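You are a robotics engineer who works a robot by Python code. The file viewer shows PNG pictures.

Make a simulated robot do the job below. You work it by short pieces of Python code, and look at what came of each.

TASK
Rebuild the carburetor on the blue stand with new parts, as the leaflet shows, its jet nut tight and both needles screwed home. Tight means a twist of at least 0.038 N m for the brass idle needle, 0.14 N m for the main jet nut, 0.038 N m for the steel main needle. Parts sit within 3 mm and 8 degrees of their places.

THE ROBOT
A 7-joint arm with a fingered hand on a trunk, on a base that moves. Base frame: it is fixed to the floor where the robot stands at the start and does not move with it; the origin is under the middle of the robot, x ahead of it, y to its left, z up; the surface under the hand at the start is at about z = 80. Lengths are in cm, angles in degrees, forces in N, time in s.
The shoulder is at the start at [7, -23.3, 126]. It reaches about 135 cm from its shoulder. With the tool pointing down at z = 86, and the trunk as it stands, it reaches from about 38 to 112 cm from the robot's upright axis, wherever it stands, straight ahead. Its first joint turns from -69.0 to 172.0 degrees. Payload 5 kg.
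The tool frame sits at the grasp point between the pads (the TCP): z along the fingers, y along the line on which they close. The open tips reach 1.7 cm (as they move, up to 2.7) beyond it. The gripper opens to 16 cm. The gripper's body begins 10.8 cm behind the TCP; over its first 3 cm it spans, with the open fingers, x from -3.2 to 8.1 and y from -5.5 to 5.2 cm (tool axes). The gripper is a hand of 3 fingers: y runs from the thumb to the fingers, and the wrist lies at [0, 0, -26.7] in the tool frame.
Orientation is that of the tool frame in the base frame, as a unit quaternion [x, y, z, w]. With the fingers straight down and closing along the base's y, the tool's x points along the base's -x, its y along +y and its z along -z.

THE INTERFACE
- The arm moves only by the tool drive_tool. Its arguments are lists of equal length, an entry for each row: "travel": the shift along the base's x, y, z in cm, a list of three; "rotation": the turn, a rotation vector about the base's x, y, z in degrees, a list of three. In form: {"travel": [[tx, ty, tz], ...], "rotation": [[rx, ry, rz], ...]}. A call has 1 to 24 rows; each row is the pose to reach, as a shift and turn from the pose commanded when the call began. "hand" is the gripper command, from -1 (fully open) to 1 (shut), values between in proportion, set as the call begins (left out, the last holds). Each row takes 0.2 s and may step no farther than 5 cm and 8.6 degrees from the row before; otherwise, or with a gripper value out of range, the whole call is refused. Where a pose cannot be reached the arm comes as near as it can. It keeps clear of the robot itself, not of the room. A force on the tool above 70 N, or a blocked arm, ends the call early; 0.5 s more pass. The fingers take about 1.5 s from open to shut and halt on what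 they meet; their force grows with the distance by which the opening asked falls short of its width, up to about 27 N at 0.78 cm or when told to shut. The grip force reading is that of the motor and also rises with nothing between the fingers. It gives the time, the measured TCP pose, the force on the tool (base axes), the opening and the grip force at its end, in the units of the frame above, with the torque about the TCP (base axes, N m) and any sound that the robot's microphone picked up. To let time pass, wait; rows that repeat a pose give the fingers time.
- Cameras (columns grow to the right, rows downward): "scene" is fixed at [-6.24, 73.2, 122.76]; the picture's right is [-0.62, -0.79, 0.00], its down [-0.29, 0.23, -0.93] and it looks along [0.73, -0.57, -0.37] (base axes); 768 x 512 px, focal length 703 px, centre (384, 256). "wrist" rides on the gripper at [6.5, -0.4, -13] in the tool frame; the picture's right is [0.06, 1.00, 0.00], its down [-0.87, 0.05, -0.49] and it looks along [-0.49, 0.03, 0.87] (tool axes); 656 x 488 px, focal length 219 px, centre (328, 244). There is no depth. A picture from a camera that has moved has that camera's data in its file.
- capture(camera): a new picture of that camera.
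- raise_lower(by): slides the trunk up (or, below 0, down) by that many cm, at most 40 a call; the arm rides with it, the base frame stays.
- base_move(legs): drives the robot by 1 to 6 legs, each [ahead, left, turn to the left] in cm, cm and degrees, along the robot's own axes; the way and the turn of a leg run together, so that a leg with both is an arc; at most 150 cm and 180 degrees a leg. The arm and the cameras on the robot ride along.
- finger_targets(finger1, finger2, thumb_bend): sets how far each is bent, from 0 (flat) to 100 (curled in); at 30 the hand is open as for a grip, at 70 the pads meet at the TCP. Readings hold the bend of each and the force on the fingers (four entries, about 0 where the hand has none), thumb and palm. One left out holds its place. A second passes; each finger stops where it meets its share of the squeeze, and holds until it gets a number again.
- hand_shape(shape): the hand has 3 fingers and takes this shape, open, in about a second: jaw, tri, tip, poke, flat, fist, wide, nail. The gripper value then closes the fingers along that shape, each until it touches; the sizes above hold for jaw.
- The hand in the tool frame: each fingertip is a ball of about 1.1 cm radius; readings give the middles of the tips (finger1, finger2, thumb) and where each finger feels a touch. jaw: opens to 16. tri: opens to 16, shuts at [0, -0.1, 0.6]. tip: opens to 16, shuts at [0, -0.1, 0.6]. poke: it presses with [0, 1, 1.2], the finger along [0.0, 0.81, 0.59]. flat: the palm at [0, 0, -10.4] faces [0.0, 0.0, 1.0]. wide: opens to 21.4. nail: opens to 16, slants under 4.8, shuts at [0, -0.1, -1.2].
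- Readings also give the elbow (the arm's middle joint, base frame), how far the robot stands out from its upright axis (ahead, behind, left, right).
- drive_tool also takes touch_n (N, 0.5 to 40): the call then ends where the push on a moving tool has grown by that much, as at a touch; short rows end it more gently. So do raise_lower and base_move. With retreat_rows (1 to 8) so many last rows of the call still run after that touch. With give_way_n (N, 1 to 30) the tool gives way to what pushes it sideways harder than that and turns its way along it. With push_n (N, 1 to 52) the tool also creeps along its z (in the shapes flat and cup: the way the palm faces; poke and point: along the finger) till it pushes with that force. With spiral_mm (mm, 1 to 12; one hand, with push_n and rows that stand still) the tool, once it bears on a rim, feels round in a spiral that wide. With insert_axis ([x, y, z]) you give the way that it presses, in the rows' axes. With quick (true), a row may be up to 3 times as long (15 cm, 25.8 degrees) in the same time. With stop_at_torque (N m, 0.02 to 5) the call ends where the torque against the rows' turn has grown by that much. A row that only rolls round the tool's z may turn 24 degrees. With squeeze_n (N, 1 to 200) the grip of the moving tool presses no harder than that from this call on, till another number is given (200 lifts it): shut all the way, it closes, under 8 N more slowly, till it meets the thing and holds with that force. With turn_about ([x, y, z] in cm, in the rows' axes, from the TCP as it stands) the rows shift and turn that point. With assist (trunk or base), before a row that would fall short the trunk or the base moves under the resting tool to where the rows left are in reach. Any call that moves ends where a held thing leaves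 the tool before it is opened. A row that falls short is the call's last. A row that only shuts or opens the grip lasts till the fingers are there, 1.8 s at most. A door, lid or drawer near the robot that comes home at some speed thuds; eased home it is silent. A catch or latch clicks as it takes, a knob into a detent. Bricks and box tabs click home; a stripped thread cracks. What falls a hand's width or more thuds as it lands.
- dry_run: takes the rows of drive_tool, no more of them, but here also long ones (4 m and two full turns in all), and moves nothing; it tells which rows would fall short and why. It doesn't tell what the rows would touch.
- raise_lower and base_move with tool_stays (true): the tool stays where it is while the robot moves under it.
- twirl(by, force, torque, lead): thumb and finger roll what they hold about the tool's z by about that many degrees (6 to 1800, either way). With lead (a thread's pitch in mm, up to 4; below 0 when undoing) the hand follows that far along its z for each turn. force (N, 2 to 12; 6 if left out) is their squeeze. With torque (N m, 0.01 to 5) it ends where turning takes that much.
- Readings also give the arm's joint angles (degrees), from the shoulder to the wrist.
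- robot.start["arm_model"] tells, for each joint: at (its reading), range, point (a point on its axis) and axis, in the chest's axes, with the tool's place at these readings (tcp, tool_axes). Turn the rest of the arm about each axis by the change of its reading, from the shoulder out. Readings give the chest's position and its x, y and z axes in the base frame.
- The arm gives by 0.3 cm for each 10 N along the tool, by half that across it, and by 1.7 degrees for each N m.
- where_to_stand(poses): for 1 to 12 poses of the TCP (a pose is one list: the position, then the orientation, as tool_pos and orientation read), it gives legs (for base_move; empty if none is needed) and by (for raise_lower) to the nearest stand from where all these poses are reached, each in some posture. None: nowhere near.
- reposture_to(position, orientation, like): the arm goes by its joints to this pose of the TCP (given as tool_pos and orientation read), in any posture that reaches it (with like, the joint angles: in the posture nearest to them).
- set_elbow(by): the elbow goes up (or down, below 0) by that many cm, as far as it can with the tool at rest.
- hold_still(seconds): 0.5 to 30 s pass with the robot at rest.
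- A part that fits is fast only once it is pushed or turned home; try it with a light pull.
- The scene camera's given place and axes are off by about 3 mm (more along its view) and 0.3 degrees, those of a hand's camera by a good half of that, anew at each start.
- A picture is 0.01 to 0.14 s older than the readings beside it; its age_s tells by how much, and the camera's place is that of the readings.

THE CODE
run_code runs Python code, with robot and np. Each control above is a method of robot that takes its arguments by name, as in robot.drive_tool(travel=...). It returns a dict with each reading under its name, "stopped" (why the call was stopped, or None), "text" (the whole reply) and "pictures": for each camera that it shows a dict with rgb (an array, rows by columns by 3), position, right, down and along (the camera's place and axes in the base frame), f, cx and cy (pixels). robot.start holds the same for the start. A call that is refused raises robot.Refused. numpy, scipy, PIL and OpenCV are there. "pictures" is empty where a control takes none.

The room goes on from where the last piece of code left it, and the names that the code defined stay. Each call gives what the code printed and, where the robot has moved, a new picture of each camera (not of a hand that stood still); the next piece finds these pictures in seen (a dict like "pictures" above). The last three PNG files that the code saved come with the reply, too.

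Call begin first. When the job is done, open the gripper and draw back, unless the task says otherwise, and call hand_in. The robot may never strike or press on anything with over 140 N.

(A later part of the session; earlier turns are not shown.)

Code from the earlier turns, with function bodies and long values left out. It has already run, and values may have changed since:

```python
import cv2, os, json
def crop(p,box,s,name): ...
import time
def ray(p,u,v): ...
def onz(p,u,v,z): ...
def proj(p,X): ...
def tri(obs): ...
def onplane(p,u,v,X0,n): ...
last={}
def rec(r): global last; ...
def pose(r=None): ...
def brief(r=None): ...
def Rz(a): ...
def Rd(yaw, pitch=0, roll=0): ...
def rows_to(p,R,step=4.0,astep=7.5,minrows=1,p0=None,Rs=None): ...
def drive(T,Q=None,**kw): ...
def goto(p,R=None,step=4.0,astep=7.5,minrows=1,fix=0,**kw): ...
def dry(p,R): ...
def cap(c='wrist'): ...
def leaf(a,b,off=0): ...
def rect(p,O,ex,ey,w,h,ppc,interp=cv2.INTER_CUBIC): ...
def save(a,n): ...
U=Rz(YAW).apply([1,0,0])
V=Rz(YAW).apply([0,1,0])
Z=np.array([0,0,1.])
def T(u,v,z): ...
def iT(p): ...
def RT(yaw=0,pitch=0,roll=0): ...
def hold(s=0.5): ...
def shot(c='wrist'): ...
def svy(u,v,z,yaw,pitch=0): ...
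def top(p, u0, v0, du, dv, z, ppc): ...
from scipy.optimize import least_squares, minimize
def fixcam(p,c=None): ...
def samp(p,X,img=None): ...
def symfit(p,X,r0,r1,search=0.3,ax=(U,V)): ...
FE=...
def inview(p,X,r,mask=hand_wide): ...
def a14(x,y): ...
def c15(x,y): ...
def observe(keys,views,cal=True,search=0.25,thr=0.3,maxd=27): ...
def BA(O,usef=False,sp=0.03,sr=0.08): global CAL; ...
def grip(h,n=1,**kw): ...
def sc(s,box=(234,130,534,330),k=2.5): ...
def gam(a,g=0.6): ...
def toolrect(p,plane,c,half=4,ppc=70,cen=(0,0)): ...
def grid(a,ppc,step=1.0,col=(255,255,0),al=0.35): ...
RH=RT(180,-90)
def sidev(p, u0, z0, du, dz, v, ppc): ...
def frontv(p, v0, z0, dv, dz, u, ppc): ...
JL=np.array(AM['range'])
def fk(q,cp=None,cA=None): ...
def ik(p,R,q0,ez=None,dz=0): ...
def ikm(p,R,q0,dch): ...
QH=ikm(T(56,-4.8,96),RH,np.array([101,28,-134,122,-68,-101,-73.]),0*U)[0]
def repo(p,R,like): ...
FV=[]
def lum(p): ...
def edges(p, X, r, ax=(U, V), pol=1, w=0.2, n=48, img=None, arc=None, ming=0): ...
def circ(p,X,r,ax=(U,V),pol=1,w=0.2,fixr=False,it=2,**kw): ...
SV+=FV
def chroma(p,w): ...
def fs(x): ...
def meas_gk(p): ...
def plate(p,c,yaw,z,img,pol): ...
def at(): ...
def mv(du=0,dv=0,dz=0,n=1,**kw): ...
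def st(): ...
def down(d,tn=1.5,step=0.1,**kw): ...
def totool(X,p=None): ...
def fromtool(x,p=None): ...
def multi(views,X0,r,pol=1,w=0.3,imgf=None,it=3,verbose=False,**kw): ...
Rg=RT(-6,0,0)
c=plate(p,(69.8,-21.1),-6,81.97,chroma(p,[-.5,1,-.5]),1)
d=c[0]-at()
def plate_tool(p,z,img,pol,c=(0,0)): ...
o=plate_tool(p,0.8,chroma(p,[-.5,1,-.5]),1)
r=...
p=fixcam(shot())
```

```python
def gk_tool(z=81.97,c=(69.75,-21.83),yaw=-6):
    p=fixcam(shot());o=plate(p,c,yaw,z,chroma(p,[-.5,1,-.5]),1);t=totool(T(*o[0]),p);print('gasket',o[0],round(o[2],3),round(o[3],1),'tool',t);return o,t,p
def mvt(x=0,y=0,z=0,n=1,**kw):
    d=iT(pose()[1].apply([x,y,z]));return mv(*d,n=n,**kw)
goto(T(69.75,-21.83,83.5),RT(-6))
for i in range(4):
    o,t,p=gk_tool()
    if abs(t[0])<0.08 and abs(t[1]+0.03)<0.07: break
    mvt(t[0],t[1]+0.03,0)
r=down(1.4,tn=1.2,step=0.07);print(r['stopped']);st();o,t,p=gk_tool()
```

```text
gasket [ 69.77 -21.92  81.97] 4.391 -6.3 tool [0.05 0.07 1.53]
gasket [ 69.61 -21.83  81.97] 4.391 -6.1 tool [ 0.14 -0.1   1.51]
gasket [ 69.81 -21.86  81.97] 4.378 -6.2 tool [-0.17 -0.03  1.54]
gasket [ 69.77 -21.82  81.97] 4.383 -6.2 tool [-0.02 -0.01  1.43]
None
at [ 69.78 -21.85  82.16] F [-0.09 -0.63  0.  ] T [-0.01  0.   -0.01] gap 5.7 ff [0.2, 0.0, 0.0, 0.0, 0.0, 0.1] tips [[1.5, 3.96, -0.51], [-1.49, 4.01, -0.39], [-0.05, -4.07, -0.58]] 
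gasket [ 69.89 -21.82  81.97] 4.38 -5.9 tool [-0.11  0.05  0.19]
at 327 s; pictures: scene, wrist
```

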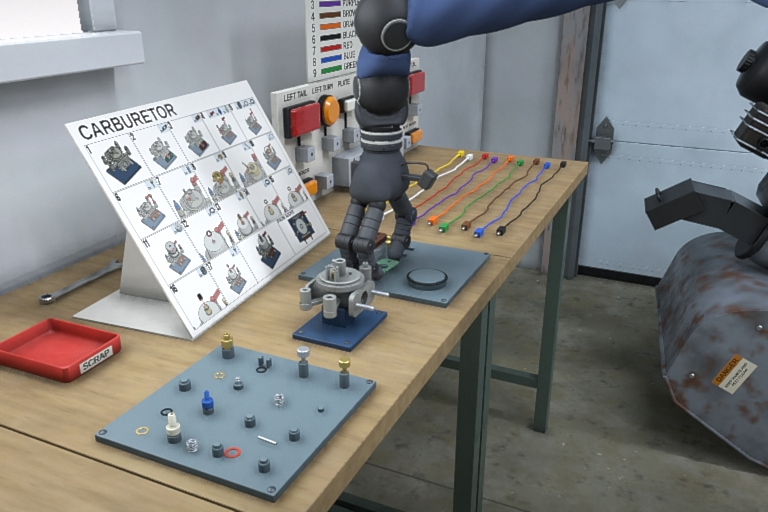

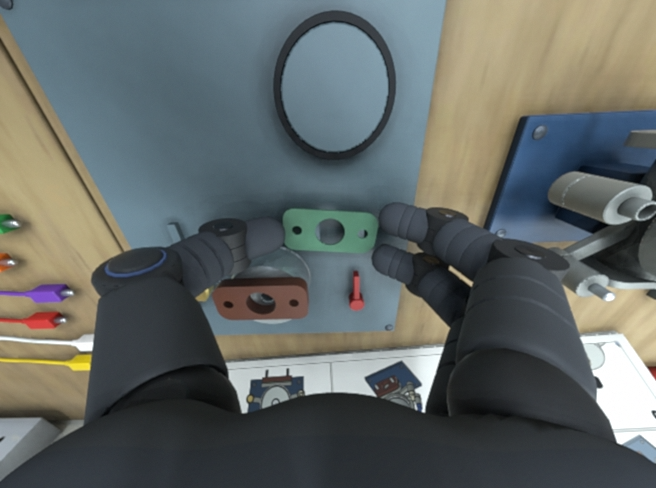

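```python
r=down(0.2,tn=1.5,step=0.05);print(r['stopped']);st()
r=grip(1.0,n=3,squeeze_n=7);hold(1.0);st();print(last['gripper_force']);o,t,p=gk_tool()
```

```text
None
at [ 69.8  -21.8   81.99] F [ 0.53 -0.27  1.3 ] T [-0.08 -0.   -0.03] gap 5.68 ff [0.3, 0.5, 0.0, 0.0, 1.0, 0.0] tips [[1.41, 4.02, -0.51], [-1.49, 4.01, -0.39], [-0.05, -4.07, -0.58]] {'touch': [[1.5, 2.97, -0.12], [-1.41, 3.05, -0.07], [-0.11, -3.18, -0.09]]}
at [ 69.81 -21.79  82.04] F [-0.03  0.58  2.39] T [ 0.02  0.01 -0.02] gap 5.58 ff [2.5, 1.5, 0.0, 0.0, 3.4, 0.0] tips [[1.44, 3.62, -0.69], [-1.58, 3.78, -0.44], [-0.05, -3.89, -0.7]] {'touch': [[1.53, 3.07, 0.01], [-1.31, 2.99, 0.03], [-0.02, -3.21, -0.02]]}
5.1
gasket [ 69.66 -21.92  81.97] 4.403 -5.6 tool [ 0.13 -0.15  0.07]
at 330 s; pictures: scene, wrist
```

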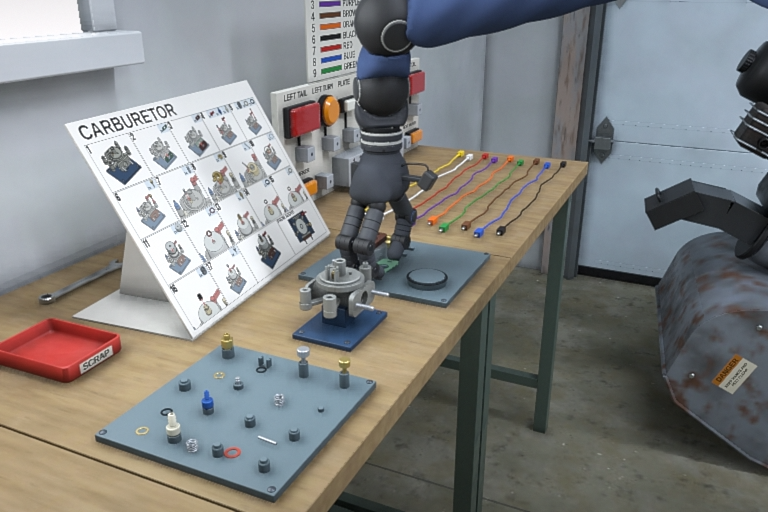

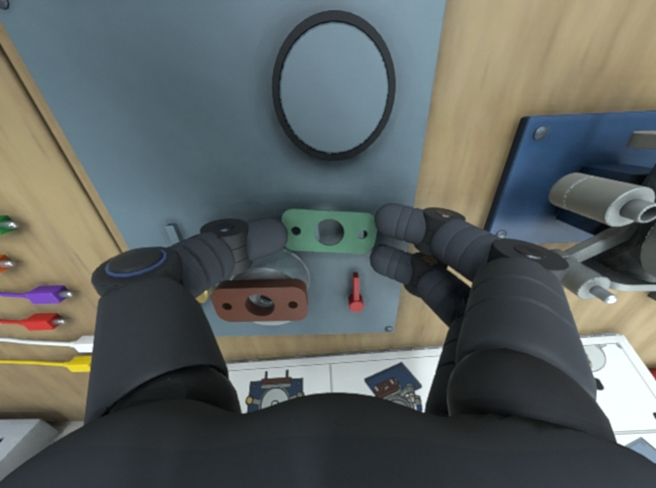

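```python
for i in range(4):
    mv(dz=0.12);hold(1);st()
mv(dz=0.6,n=3);hold(1);st()
p=fixcam(shot());crop(p,(228,160,428,300),6,'a.png')
```

```text
at [ 69.74 -21.77  82.21] F [0.11 0.33 2.35] T [0.01 0.06 0.  ] gap 5.35 ff [0.7, 0.3, 0.0, 0.0, 1.3, 0.0] tips [[1.57, 3.52, -0.84], [-1.48, 3.48, -0.76], [-0.01, -3.55, -0.87]] {'touch': [[1.48, 2.9, 0.22], [-1.35, 3.05, 0.08], [0.03, -3.18, 0.05]]}
at [ 69.71 -21.77  82.17] F [ 0.   -0.21 -0.04] T [0.01 0.04 0.03] gap 5.02 ff [4.7, 4.0, 0.1, 0.1, 3.7, 0.0] tips [[1.51, 3.29, -1.05], [-1.45, 3.27, -1.0], [-0.04, -3.53, -1.11]] {'touch': [[1.16, 2.85, -0.01], [-1.07, 2.99, -0.11], [0.04, -2.84, -0.03]]}
at [ 69.73 -21.75  82.37] F [-0.14  0.07  0.05] T [-0.02  0.01 -0.02] gap 5.02 ff [4.7, 3.8, 0.0, 0.0, 3.6, 0.1] tips [[1.51, 3.29, -1.05], [-1.45, 3.27, -1.0], [-0.04, -3.53, -1.11]] {'touch': [[1.16, 2.84, -0.01], [-1.11, 2.96, -0.01], [0.17, -2.78, 0.02]]}
at [ 69.69 -21.91  82.5 ] F [ 0.26 -0.04 -0.09] T [-0.03 -0.01  0.  ] gap 5.02 ff [4.7, 3.9, 0.1, 0.0, 3.6, 0.0] tips [[1.51, 3.29, -1.05], [-1.45, 3.27, -1.0], [-0.04, -3.53, -1.11]] {'touch': [[1.14, 2.94, 0.04], [-1.1, 2.99, -0.01], [0.07, -2.84, 0.05]]}
at [ 69.81 -21.84  82.98] F [ 0.02 -0.08  0.04] T [-0.03  0.01  0.03] gap 5.02 ff [4.7, 3.8, 0.0, 0.0, 3.6, 0.0] tips [[1.51, 3.29, -1.05], [-1.45, 3.27, -1.0], [-0.04, -3.53, -1.11]] {'touch': [[1.21, 2.88, 0.04], [-1.13, 2.98, 0.01], [0.05, -2.79, 0.08]]}
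at 339 s; pictures: scene, wrist, a.png
```

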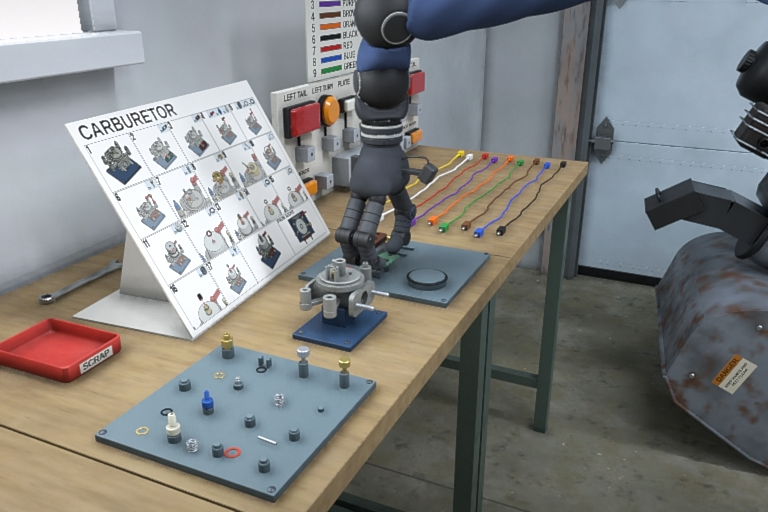

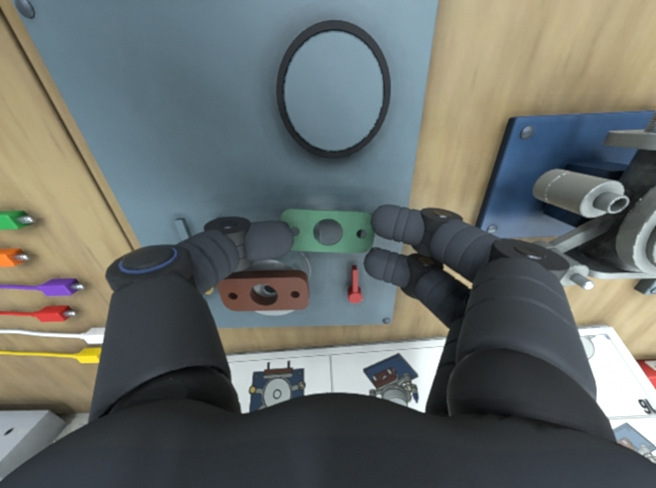

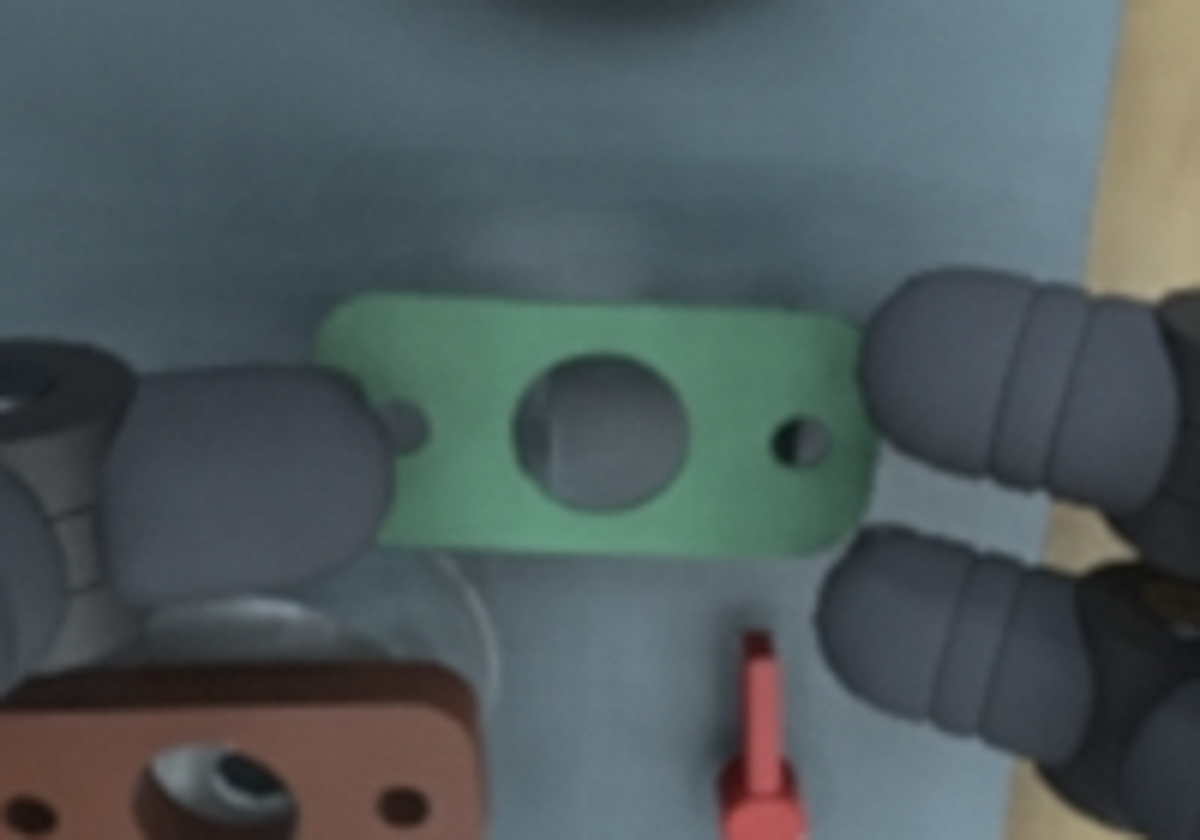

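```python
mv(dz=3,n=3)
def gk_inhand(p,z=-0.03,w=[-.5,1,-.5]):
    tp,tR=p['tool'];M=tR.as_matrix();ax=(M[:,0],M[:,1]);img=chroma(p,w)
    X,r,res,n=circ(p,fromtool([0,-0.15,z],p),1.0,ax,pol=1,w=0.3,img=img,it=3)
    X2,r2,res2,n=circ(p,fromtool([0,2.05,z],p),.33,ax,pol=1,w=0.25,img=img,it=3)
    a,b=totool(X,p),totool(X2,p)
    print('centre',a.round(3).tolist(),round(r,3),round(res,3),'hole',b.round(3).tolist(),round(r2,3),'dist',np.linalg.norm(a-b).round(3),'ang',np.degrees(np.arctan2(-(b-a)[0],(b-a)[1])).round(2))
    return a,b
p=fixcam(shot());gk_inhand(p)
save(grid(toolrect(p,'z',-0.03,4,110),110),'a.png')
goto(T(66,-18,97),RT(80),step=2,astep=5);goto(T(64,-8,100),RT(180),step=2,astep=5);st()
p=fixcam(shot());gk_inhand(p)
```

```text
centre [0.027, -0.193, -0.03] 0.978 0.013 hole [0.066, 2.0, -0.03] 0.338 dist 2.194 ang -1.02
at [64.13 -8.14 99.99] F [0.14 0.27 0.2 ] T [-0.02  0.    0.01] gap 5.02 ff [4.5, 4.3, 0.0, 0.1, 3.4, 0.0] tips [[1.51, 3.29, -1.05], [-1.45, 3.27, -1.0], [-0.04, -3.53, -1.11]] {'touch': [[1.22, 2.89, -0.03], [-0.98, 2.99, 0.01], [0.13, -2.85, -0.05]]}
centre [0.075, -0.173, -0.03] 0.971 0.014 hole [0.116, 2.024, -0.03] 0.327 dist 2.198 ang -1.06
at 350 s; pictures: scene, wrist, a.png
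```

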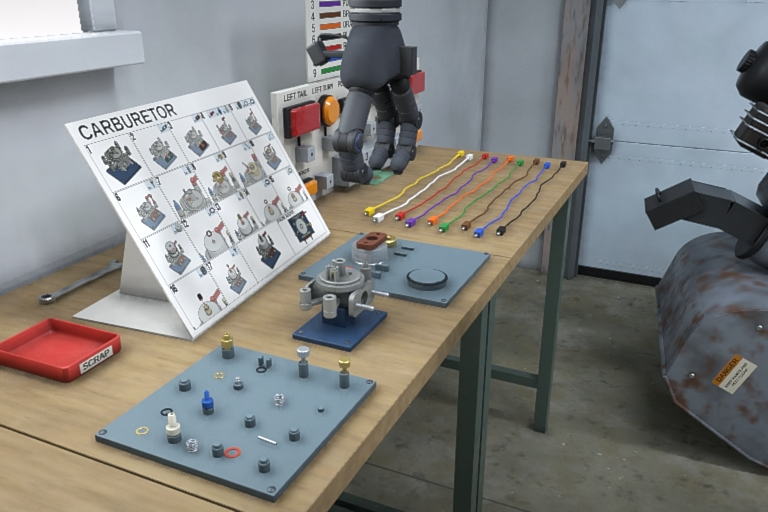

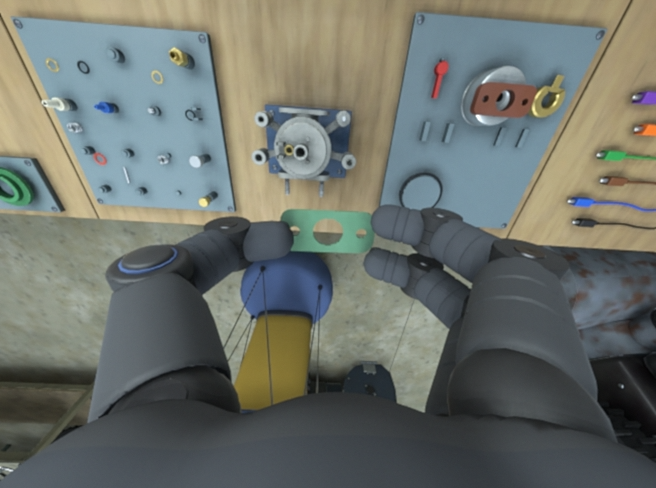

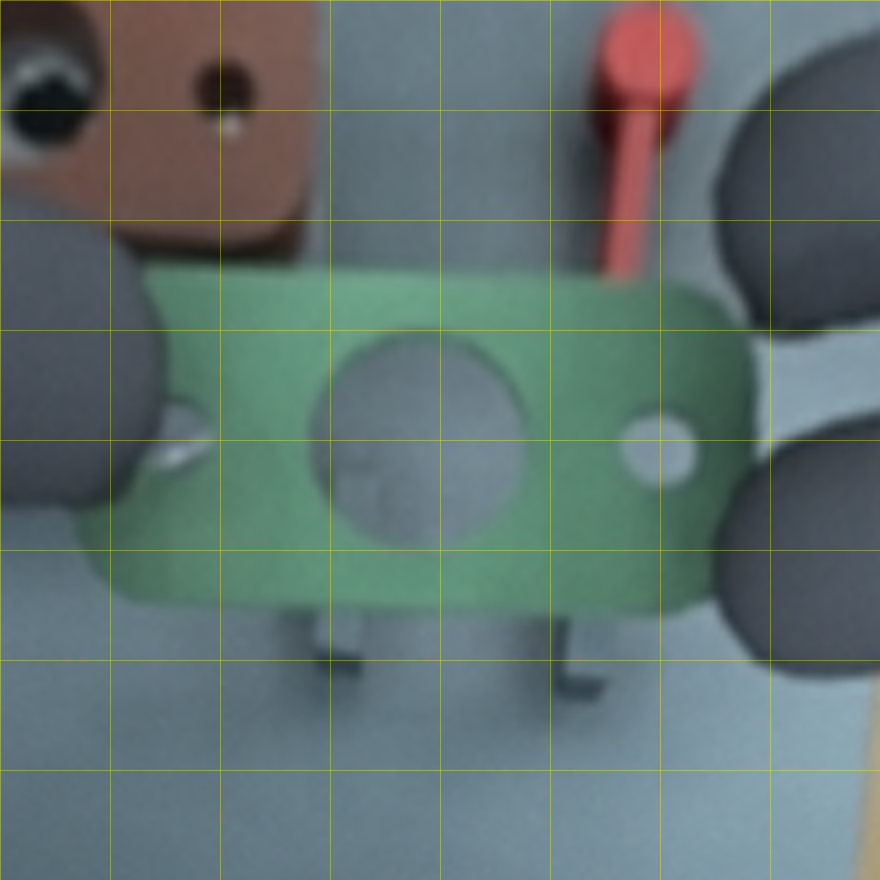

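```python
def mark(a,pts,col=(255,0,0),s=6):
    a=np.ascontiguousarray(np.clip(a,0,255).astype(np.uint8))
    for x,y in pts: cv2.drawMarker(a,(int(round(x)),int(round(y))),col,cv2.MARKER_CROSS,s*2,1)
    return a
def zoom(p,X,half=30,k=8,circles=(),pts=()):
    c=proj(p,X);x0,y0=c[0]-half,c[1]-half
    xs=(np.arange(2*half*k)+.5)/k
    mx,my=np.meshgrid(x0+xs-.5,y0+xs-.5)
    a=cv2.remap(np.ascontiguousarray(p['rgb']),mx.astype(np.float32),my.astype(np.float32),cv2.INTER_CUBIC)
    th=np.linspace(0,2*np.pi,25)[:-1]
    for cc in circles:
        C,r=cc[:2];ax=cc[2] if len(cc)>2 and cc[2] is not None else (U,V);col=cc[3] if len(cc)>3 else (255,0,0)
        uv=(proj(p,C+r*(np.cos(th)[:,None]*ax[0]+np.sin(th)[:,None]*ax[1]))-[x0,y0])*k
        for x,y in uv: cv2.circle(a,(int(x),int(y)),1,col,-1)
    if len(pts): a=mark(a,(proj(p,np.array(pts))-[x0,y0])*k)
    return a
ZB=84.87;VB=-4.86
def studs(ut=61.72): return [(T(u,VB+s*2.2,ZB),.28,(V,Z)) for s in(1,-1) for u in (ut,64.22)]+[(T(64.22,VB,ZB),1.0,(V,Z))]
A=[zoom(fixcam(q),T(63,VB,ZB),70,5,studs()) for q in (FV[3],FV[2],SV[14],SV[15])]
save(np.vstack([np.hstack(A[:2]),np.hstack(A[2:])]),'a.png')
goto(T(60,-4.8,101),RT(180),step=2)
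r=repo(T(58,-4.8,96),RH,QH);brief();st()
p=fixcam(shot());gk_inhand(p)
```

```text
pos [56.23 29.62 91.98] z [ 0.42  0.24 -0.87] y [ 0.5  -0.86  0.01] F [1.0, 1.1, 0.5] T [-0.02, 0.0, -0.03] gap 3.19 gf 0.1 ff [0.0, 0.0, 0.0, 0.1, 0.0, 0.1] J [121.4, 29.4, -120.2, 110.0, -60.8, -7.8, -105.3] STOP: the held thing left the tool; the commanded pose is now the measured one
at [63.55  0.86 91.98] F [1.39 0.53 0.5 ] T [-0.02  0.01 -0.03] gap 3.19 ff [0.0, 0.0, 0.0, 0.1, 0.0, 0.1] tips [[1.53, 2.55, -1.18], [-1.49, 2.53, -1.17], [0.08, -2.68, -1.45]] 
centre [0.178, -0.009, -0.03] 1.006 0.058 hole [-0.007, 2.154, -0.03] 0.236 dist 2.171 ang 4.9
at 354 s; pictures: scene, wrist, a.png
```

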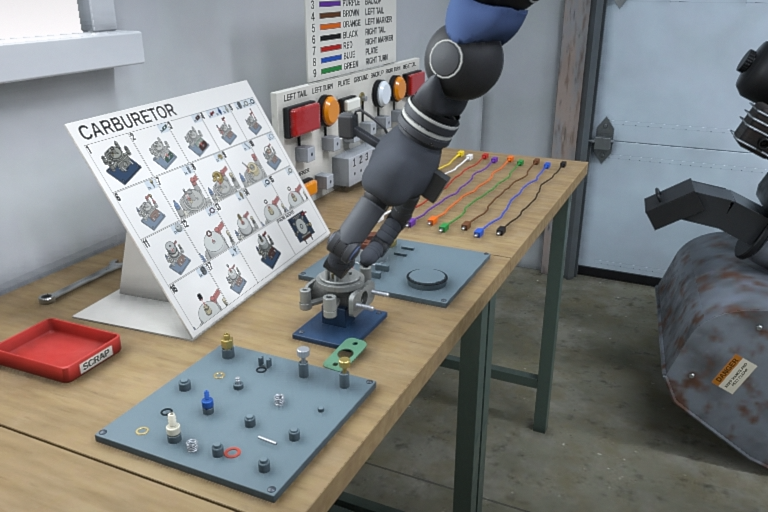

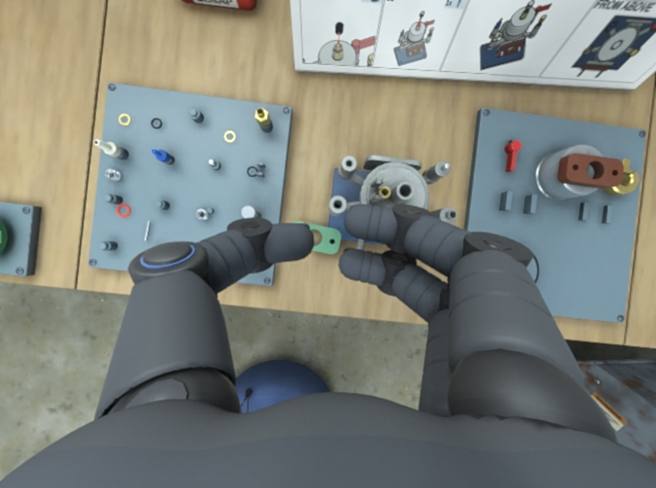

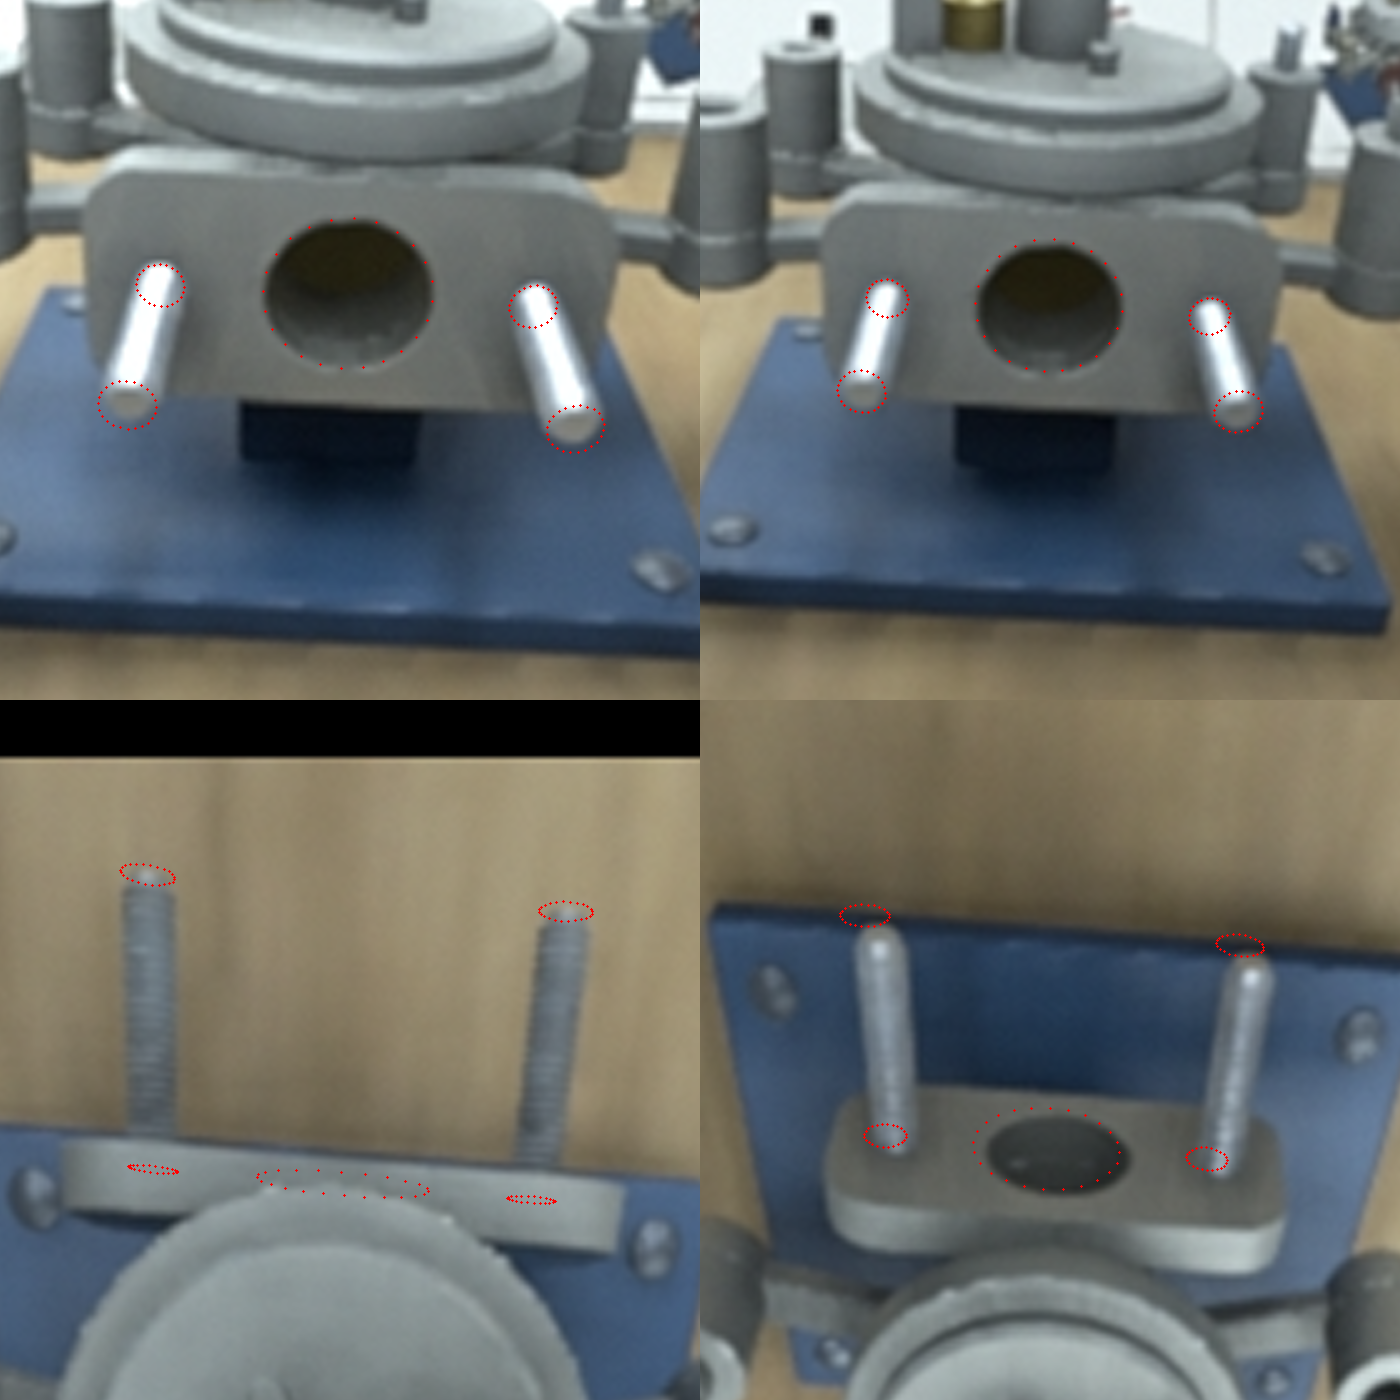

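```python
print(last['text'][:0]);print(r['text'])
goto(pose()[0]+Z*6);goto(T(62,2,98),RT(180));grip(-0.6)
goto(T(58,2,92),RT(180));p1=fixcam(shot());st()
save(grid(top(p1,63,2,14,16,80.1,65),65),'a.png')
crop(cap('scene'),(280,300,400,400),9,'b.png')
```

```text
time: 353.5
tool_pos: [56.23, 29.62, 91.98]
orientation: [0.934, 0.254, 0.244, -0.06]
wrist_force: [1.0, 1.1, 0.5]
torque: [-0.02, 0.0, -0.03]
finger_gap: 3.19
gripper_force: 0.1
shape: nail
bend: [68.0, 68.0, 53.0]
finger forces: [0.0, 0.0, 0.0, 0.1, 0.0, 0.1]
fingertips: [[1.53, 2.55, -1.18], [-1.49, 2.53, -1.17], [0.08, -2.68, -1.45]]
joint angles: [121.4, 29.4, -120.2, 110.0, -60.8, -7.8, -105.3]
elbow: [42.01, -18.98, 137.83]
trunk travel left (down, up): [-52.3, 41.7]
robot x, y, heading: [-24.98, 0.78, 27.0]
stands out: [88.1, 28.0, 28.0, 57.7]
chest position: [-24.46, 0.62, 113.2]
chest axes: [[0.8919, 0.4522, -0.0045], [-0.4522, 0.8919, 0.0027], [0.0052, -0.0004, 1.0]]
stopped: the held thing left the tool; the commanded pose is now the measured one
at [57.97  1.88 91.95] F [-0.02 -0.04 -0.18] T [0.01 0.   0.01] gap 12.52 ff [0.0, 0.0, 0.0, 0.0, 0.1, 0.1] tips [[1.43, 7.37, 0.64], [-1.53, 7.43, 0.6], [-0.03, -7.57, 0.43]]
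at 359 s; pictures: scene, wrist, a.png, b.png
```

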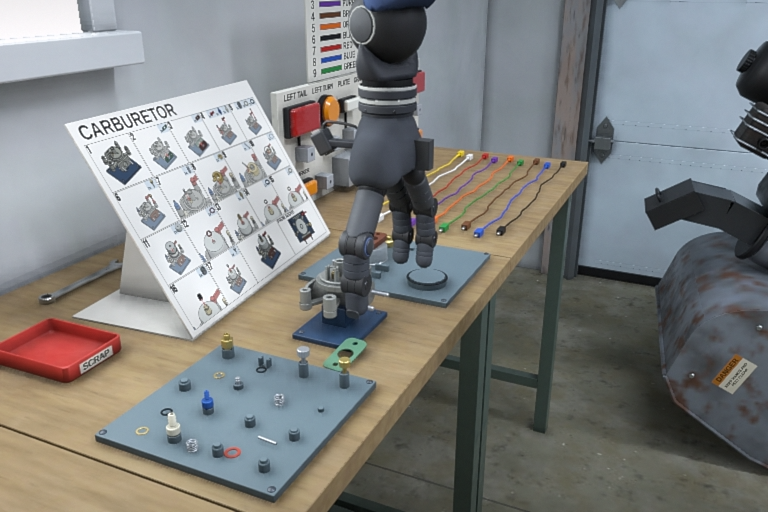

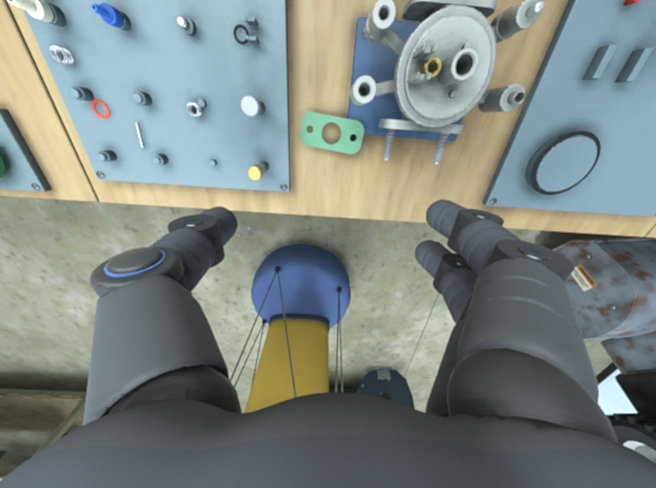

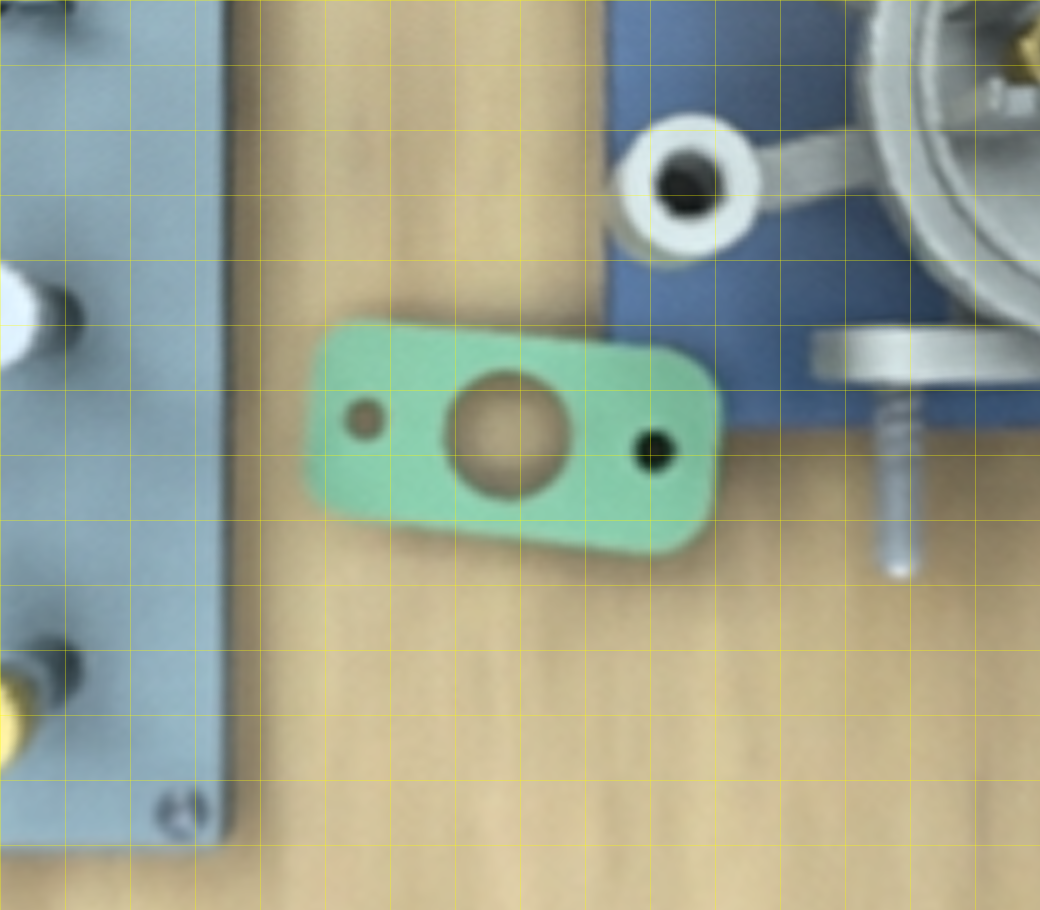

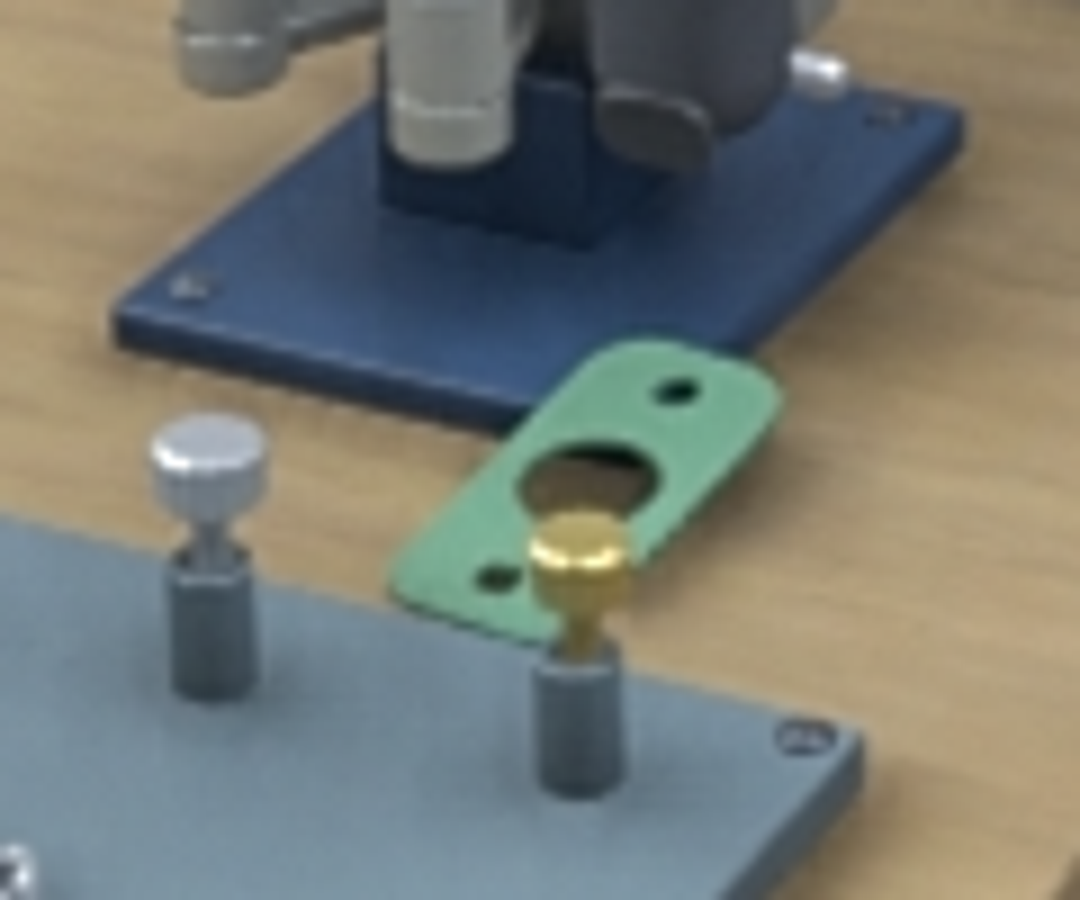

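```python
def ikb(p,R,q0,cp,hd,j6min=None):
    cA=Rz(hd).as_matrix()
    def f(q):
        a,b,pts=fk(q,cp,cA)
        m=np.minimum(q-JL[:,0],JL[:,1]-q)
        return np.r_[3*(a-p),3*(b*R.inv()).as_rotvec(degrees=True),np.exp(-m/8),np.exp((-q[5]-88)/8)]
    s=least_squares(f,np.clip(q0,JL[:,0]+.1,JL[:,1]-.1),bounds=(JL[:,0],JL[:,1]),max_nfev=40)
    return s.x,np.abs(s.fun[:6]).max(),fk(s.x,cp,cA)[2][3]
c0=np.array(last['chest position']);res=[]
t0=time.time()
for back in (0,10,20):
  for left in (0,15,30):
    for dz in (0,-15,-30):
        cp=c0-U*back+V*left+Z*dz
        q1,e1,_=ikb(T(69.8,-21.8,82),RT(180),np.array([120,30,-125,90,-68,25,-120.]),cp,27)
        q2,e2,_=ikb(T(60,-4.8,88),RT(180,-45),q1,cp,27)
        q3,e3,el=ikb(T(62,-4.8,85),RH,q2,cp,27)
        m=lambda q:int(np.minimum(q-JL[:,0],JL[:,1]-q).min())
        print(back,left,dz,'pick',m(q1),round(e1,1),'level',m(q3),round(e3,1),q3.round(0),'el',iT(el).round(0))
print(time.time()-t0)
```

```text
0 0 0 pick 16 0.0 level 0 0.5 [ 109.   20. -147.  122.  -49.  -97.  -79.] el [ 36. -29. 128.]
0 0 -15 pick 11 0.0 level 9 0.0 [ 120.   28. -138.  129.  -55.  -87.  -84.] el [ 30. -36. 122.]
0 0 -30 pick 5 0.0 level 12 0.0 [ 128.   38. -124.  131.  -58.  -73.  -97.] el [ 22. -44. 110.]
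0 15 0 pick 14 0.0 level 0 28.9 [ 111.   49. -147.  119.   33.  -62. -172.] el [ 22. -38. 124.]
0 15 -15 pick 8 0.0 level 0 14.3 [ 124.   56. -147.  128.   24.  -63. -172.] el [ 14. -42. 115.]
0 15 -30 pick 0 0.2 level 6 0.0 [ 130.   64. -135.  132.    4.  -61. -165.] el [  7. -46.  99.]
0 30 0 pick 6 0.0 level 0 30.9 [ 111.   64. -147.  111.   31.  -41. -172.] el [ 10. -31. 120.]
0 30 -15 pick 0 0.1 level 0 19.4 [ 130.   73. -147.  123.   13.  -45. -172.] el [  1. -35. 108.]
0 30 -30 pick 0 8.9 level 0 1.8 [ 144.   79. -147.  126.    2.  -43. -172.] el [ -5. -36.  92.]
10 0 0 pick 14 0.0 level 0 4.8 [ 105.   11. -147.  108.  -84.  -90.  -41.] el [ 29. -21. 125.]
10 0 -15 pick 7 0.0 level 0 0.2 [ 116.   33. -147.  117.   36.  -74. -169.] el [ 20. -40. 117.]
10 0 -30 pick 0 4.4 level 24 0.0 [ 121.   43. -123.  120.  -18.  -68. -139.] el [ 13. -47. 104.]
10 15 0 pick 9 0.0 level 0 16.2 [ 105.   44. -147.  107.   40.  -57. -172.] el [ 16. -34. 122.]
10 15 -15 pick 0 0.4 level 0 5.2 [ 119.   50. -147.  116.   31.  -58. -172.] el [ 10. -38. 114.]
10 15 -30 pick 0 9.2 level 10 0.0 [ 126.   57. -133.  120.    4.  -56. -161.] el [  3. -42. 101.]
10 30 0 pick 0 4.8 level 0 15.0 [ 104.   56. -147.  100.   40.  -40. -172.] el [  7. -27. 119.]
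10 30 -15 pick 0 11.0 level 0 8.4 [ 121.   63. -147.  111.   25.  -41. -172.] el [ -0. -31. 110.]
10 30 -30 pick 0 19.5 level 2 0.0 [ 131.   69. -139.  115.    7.  -40. -169.] el [ -7. -33.  96.]
20 0 0 pick 0 7.7 level 0 0.1 [ 100.   27. -146.   97.   42.  -67. -170.] el [ 16. -35. 120.]
20 0 -15 pick 0 11.8 level 10 0.0 [ 110.   34. -136.  104.   19.  -65. -160.] el [ 11. -41. 113.]
20 0 -30 pick 0 18.8 level 24 0.0 [ 117.   39. -122.  106.  -10.  -60. -147.] el [  7. -44. 102.]
20 15 0 pick 0 13.2 level 0 1.8 [ 101.   39. -147.   96.   44.  -54. -172.] el [ 10. -30. 119.]
20 15 -15 pick 0 17.3 level 4 0.0 [ 112.   46. -141.  104.   27.  -53. -168.] el [  4. -35. 111.]
20 15 -30 pick 0 24.6 level 14 0.0 [ 121.   50. -131.  106.    3.  -49. -158.] el [ -1. -38. 101.]
20 30 0 pick 0 22.6 level 0 0.5 [ 100.   50. -147.   91.   44.  -40. -172.] el [  2. -23. 117.]
20 30 -15 pick 0 26.3 level 1 0.0 [ 113.   57. -142.   99.   27.  -38. -170.] el [ -4. -27. 109.]
20 30 -30 pick 0 33.2 level 8 0.0 [ 124.   60. -135.  102.    8.  -36. -164.] el [ -9. -29.  98.]
20.44753074645996
at 359 s; pictures: none, as the robot has not moved
```

```python
goto(T(62,3,95),RT(84));grip(0.42);st()
goto(T(62.7,3.0,89),RT(84));p=fixcam(shot());st()
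a=zoom(p,T(63.5,2,80.3),90,5,[(FE['bwhite'][0],.85)],pts=[fromtool([x,y,0],p)*[1,1,0]+Z*80.1 for x,y in ((.72,-2.8),(-.72,-2.8),(1.3,-6.5),(-1.3,-6.5),(2.2,2.8),(-2.2,2.8))]);save(a,'a.png')
for x,y in ((1.3,-3.6),(1.3,-6.5),(1.5,-9.5),(-1.3,-3.6),(2.8,3.4),(-2.8,3.4),(-2.8,7)): print(iT(fromtool([x,y,0])))
```

```text
at [62.08  3.14 95.01] F [-0.07 -0.11  0.07] T [-0.   -0.01  0.  ] gap 4.76 ff [0.0, 0.1, 0.0, 0.0, 0.1, 0.1] tips [[1.47, 3.32, -1.21], [-1.54, 3.34, -1.11], [-0.01, -3.61, -1.22]] 
at [62.62  2.87 88.95] F [0.17 0.04 0.07] T [ 0.    0.   -0.01] gap 4.74 ff [0.0, 0.0, 0.0, 0.0, 0.1, 0.1] tips [[1.58, 3.42, -1.19], [-1.54, 3.34, -1.11], [0.03, -3.54, -1.31]] 
[66.06  1.2  88.95]
[68.95  0.9  88.95]
[71.91  0.39 88.95]
[66.33  3.78 88.95]
[58.94  0.43 88.95]
[59.53  6.   88.95]
[55.94  6.38 88.95]
at 366 s; pictures: scene, wrist, a.png
```

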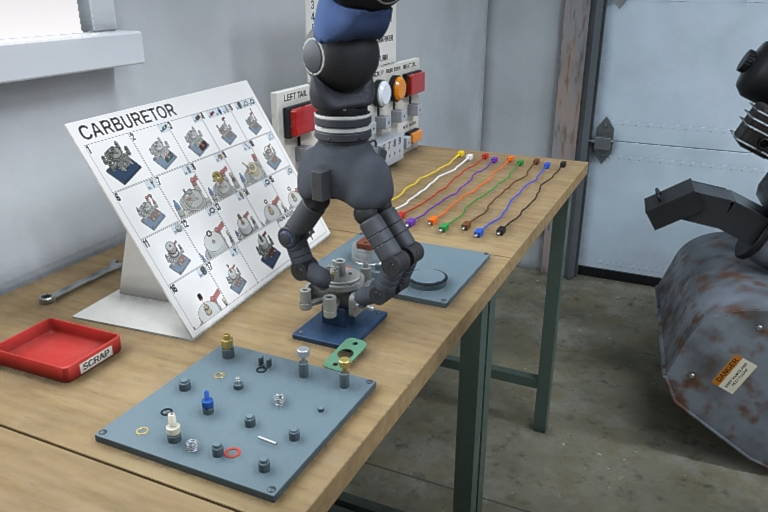

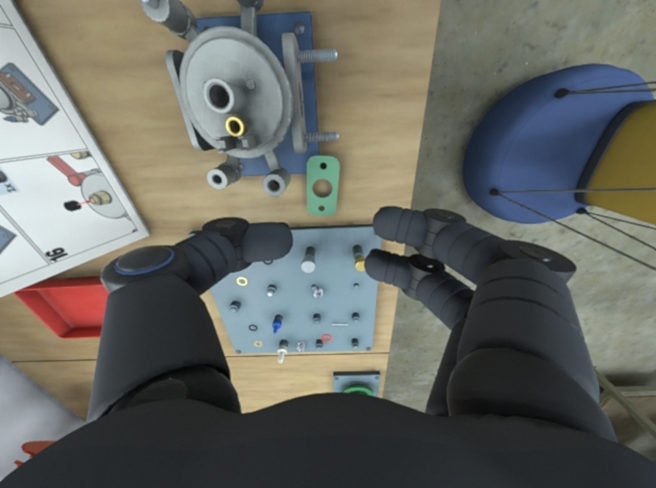

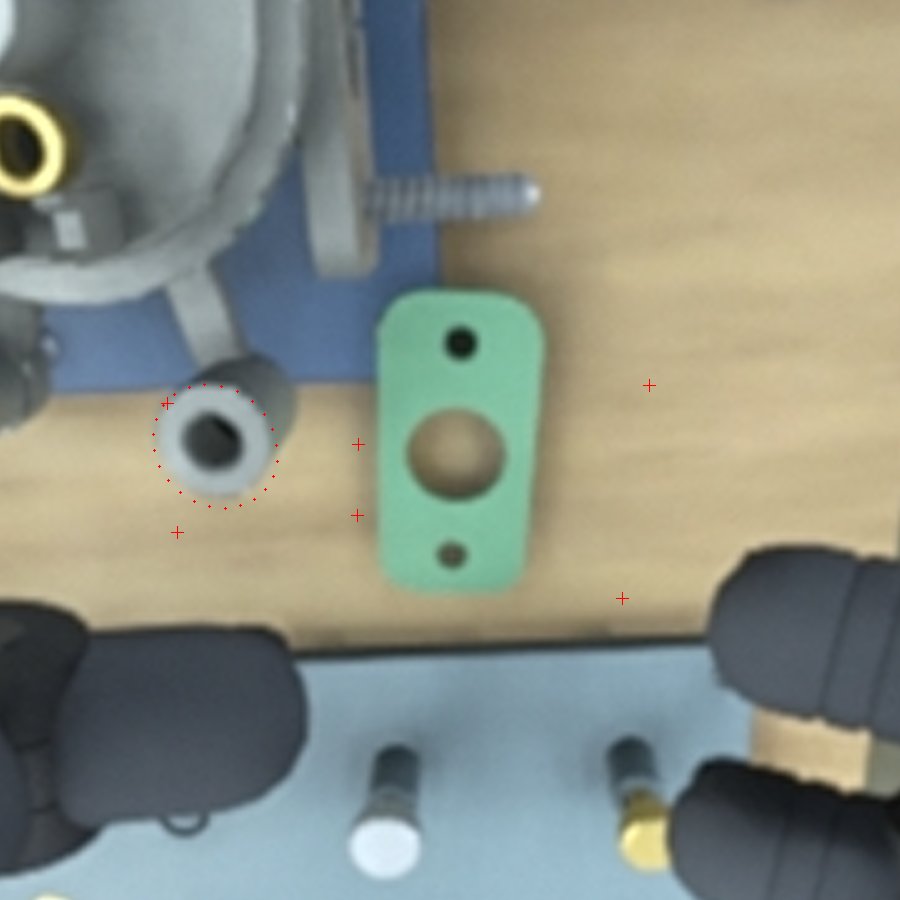

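```python
goto(T(62.8,3.0,88),RT(92));goto(T(62.8,3.0,81.0),RT(92),step=1,touch_n=3);st()
r=down(1.4,tn=1.5);print(r['stopped']);st()
mv(dz=0.08)
r=mv(du=-2.9,n=12,touch_n=4);st()
mv(du=0.6,n=2);mv(dz=3,n=3)
p=fixcam(shot());save(grid(top(p,62,2.5,10,12,80.1,80),80),'a.png')
```

```text
at [62.65  2.99 81.11] F [-0.17  0.54 -0.3 ] T [-0.   -0.03  0.03] gap 4.74 ff [0.0, 0.0, 0.0, 0.0, 0.1, 0.1] tips [[1.58, 3.42, -1.19], [-1.54, 3.34, -1.11], [0.03, -3.54, -1.31]] 
stopped in row 13: the force on the tool changed by as much as was asked; the commanded pose now lies on the row's line, as far along as the tool got
at [62.59  3.03 79.97] F [ 0.13 -0.4   0.4 ] T [ 0.04 -0.04  0.  ] gap 4.74 ff [0.0, 0.1, 0.0, 0.0, 0.1, 0.0] tips [[1.58, 3.42, -1.19], [-1.54, 3.34, -1.11], [0.03, -3.54, -1.31]] 
at [59.66  3.1  80.09] F [-0.22  0.   -0.3 ] T [-0.   -0.03  0.  ] gap 4.74 ff [0.1, 0.1, 0.1, 0.0, 0.0, 0.0] tips [[1.58, 3.42, -1.19], [-1.54, 3.34, -1.11], [0.04, -3.54, -1.31]]
at 379 s; pictures: scene, wrist, a.png
```

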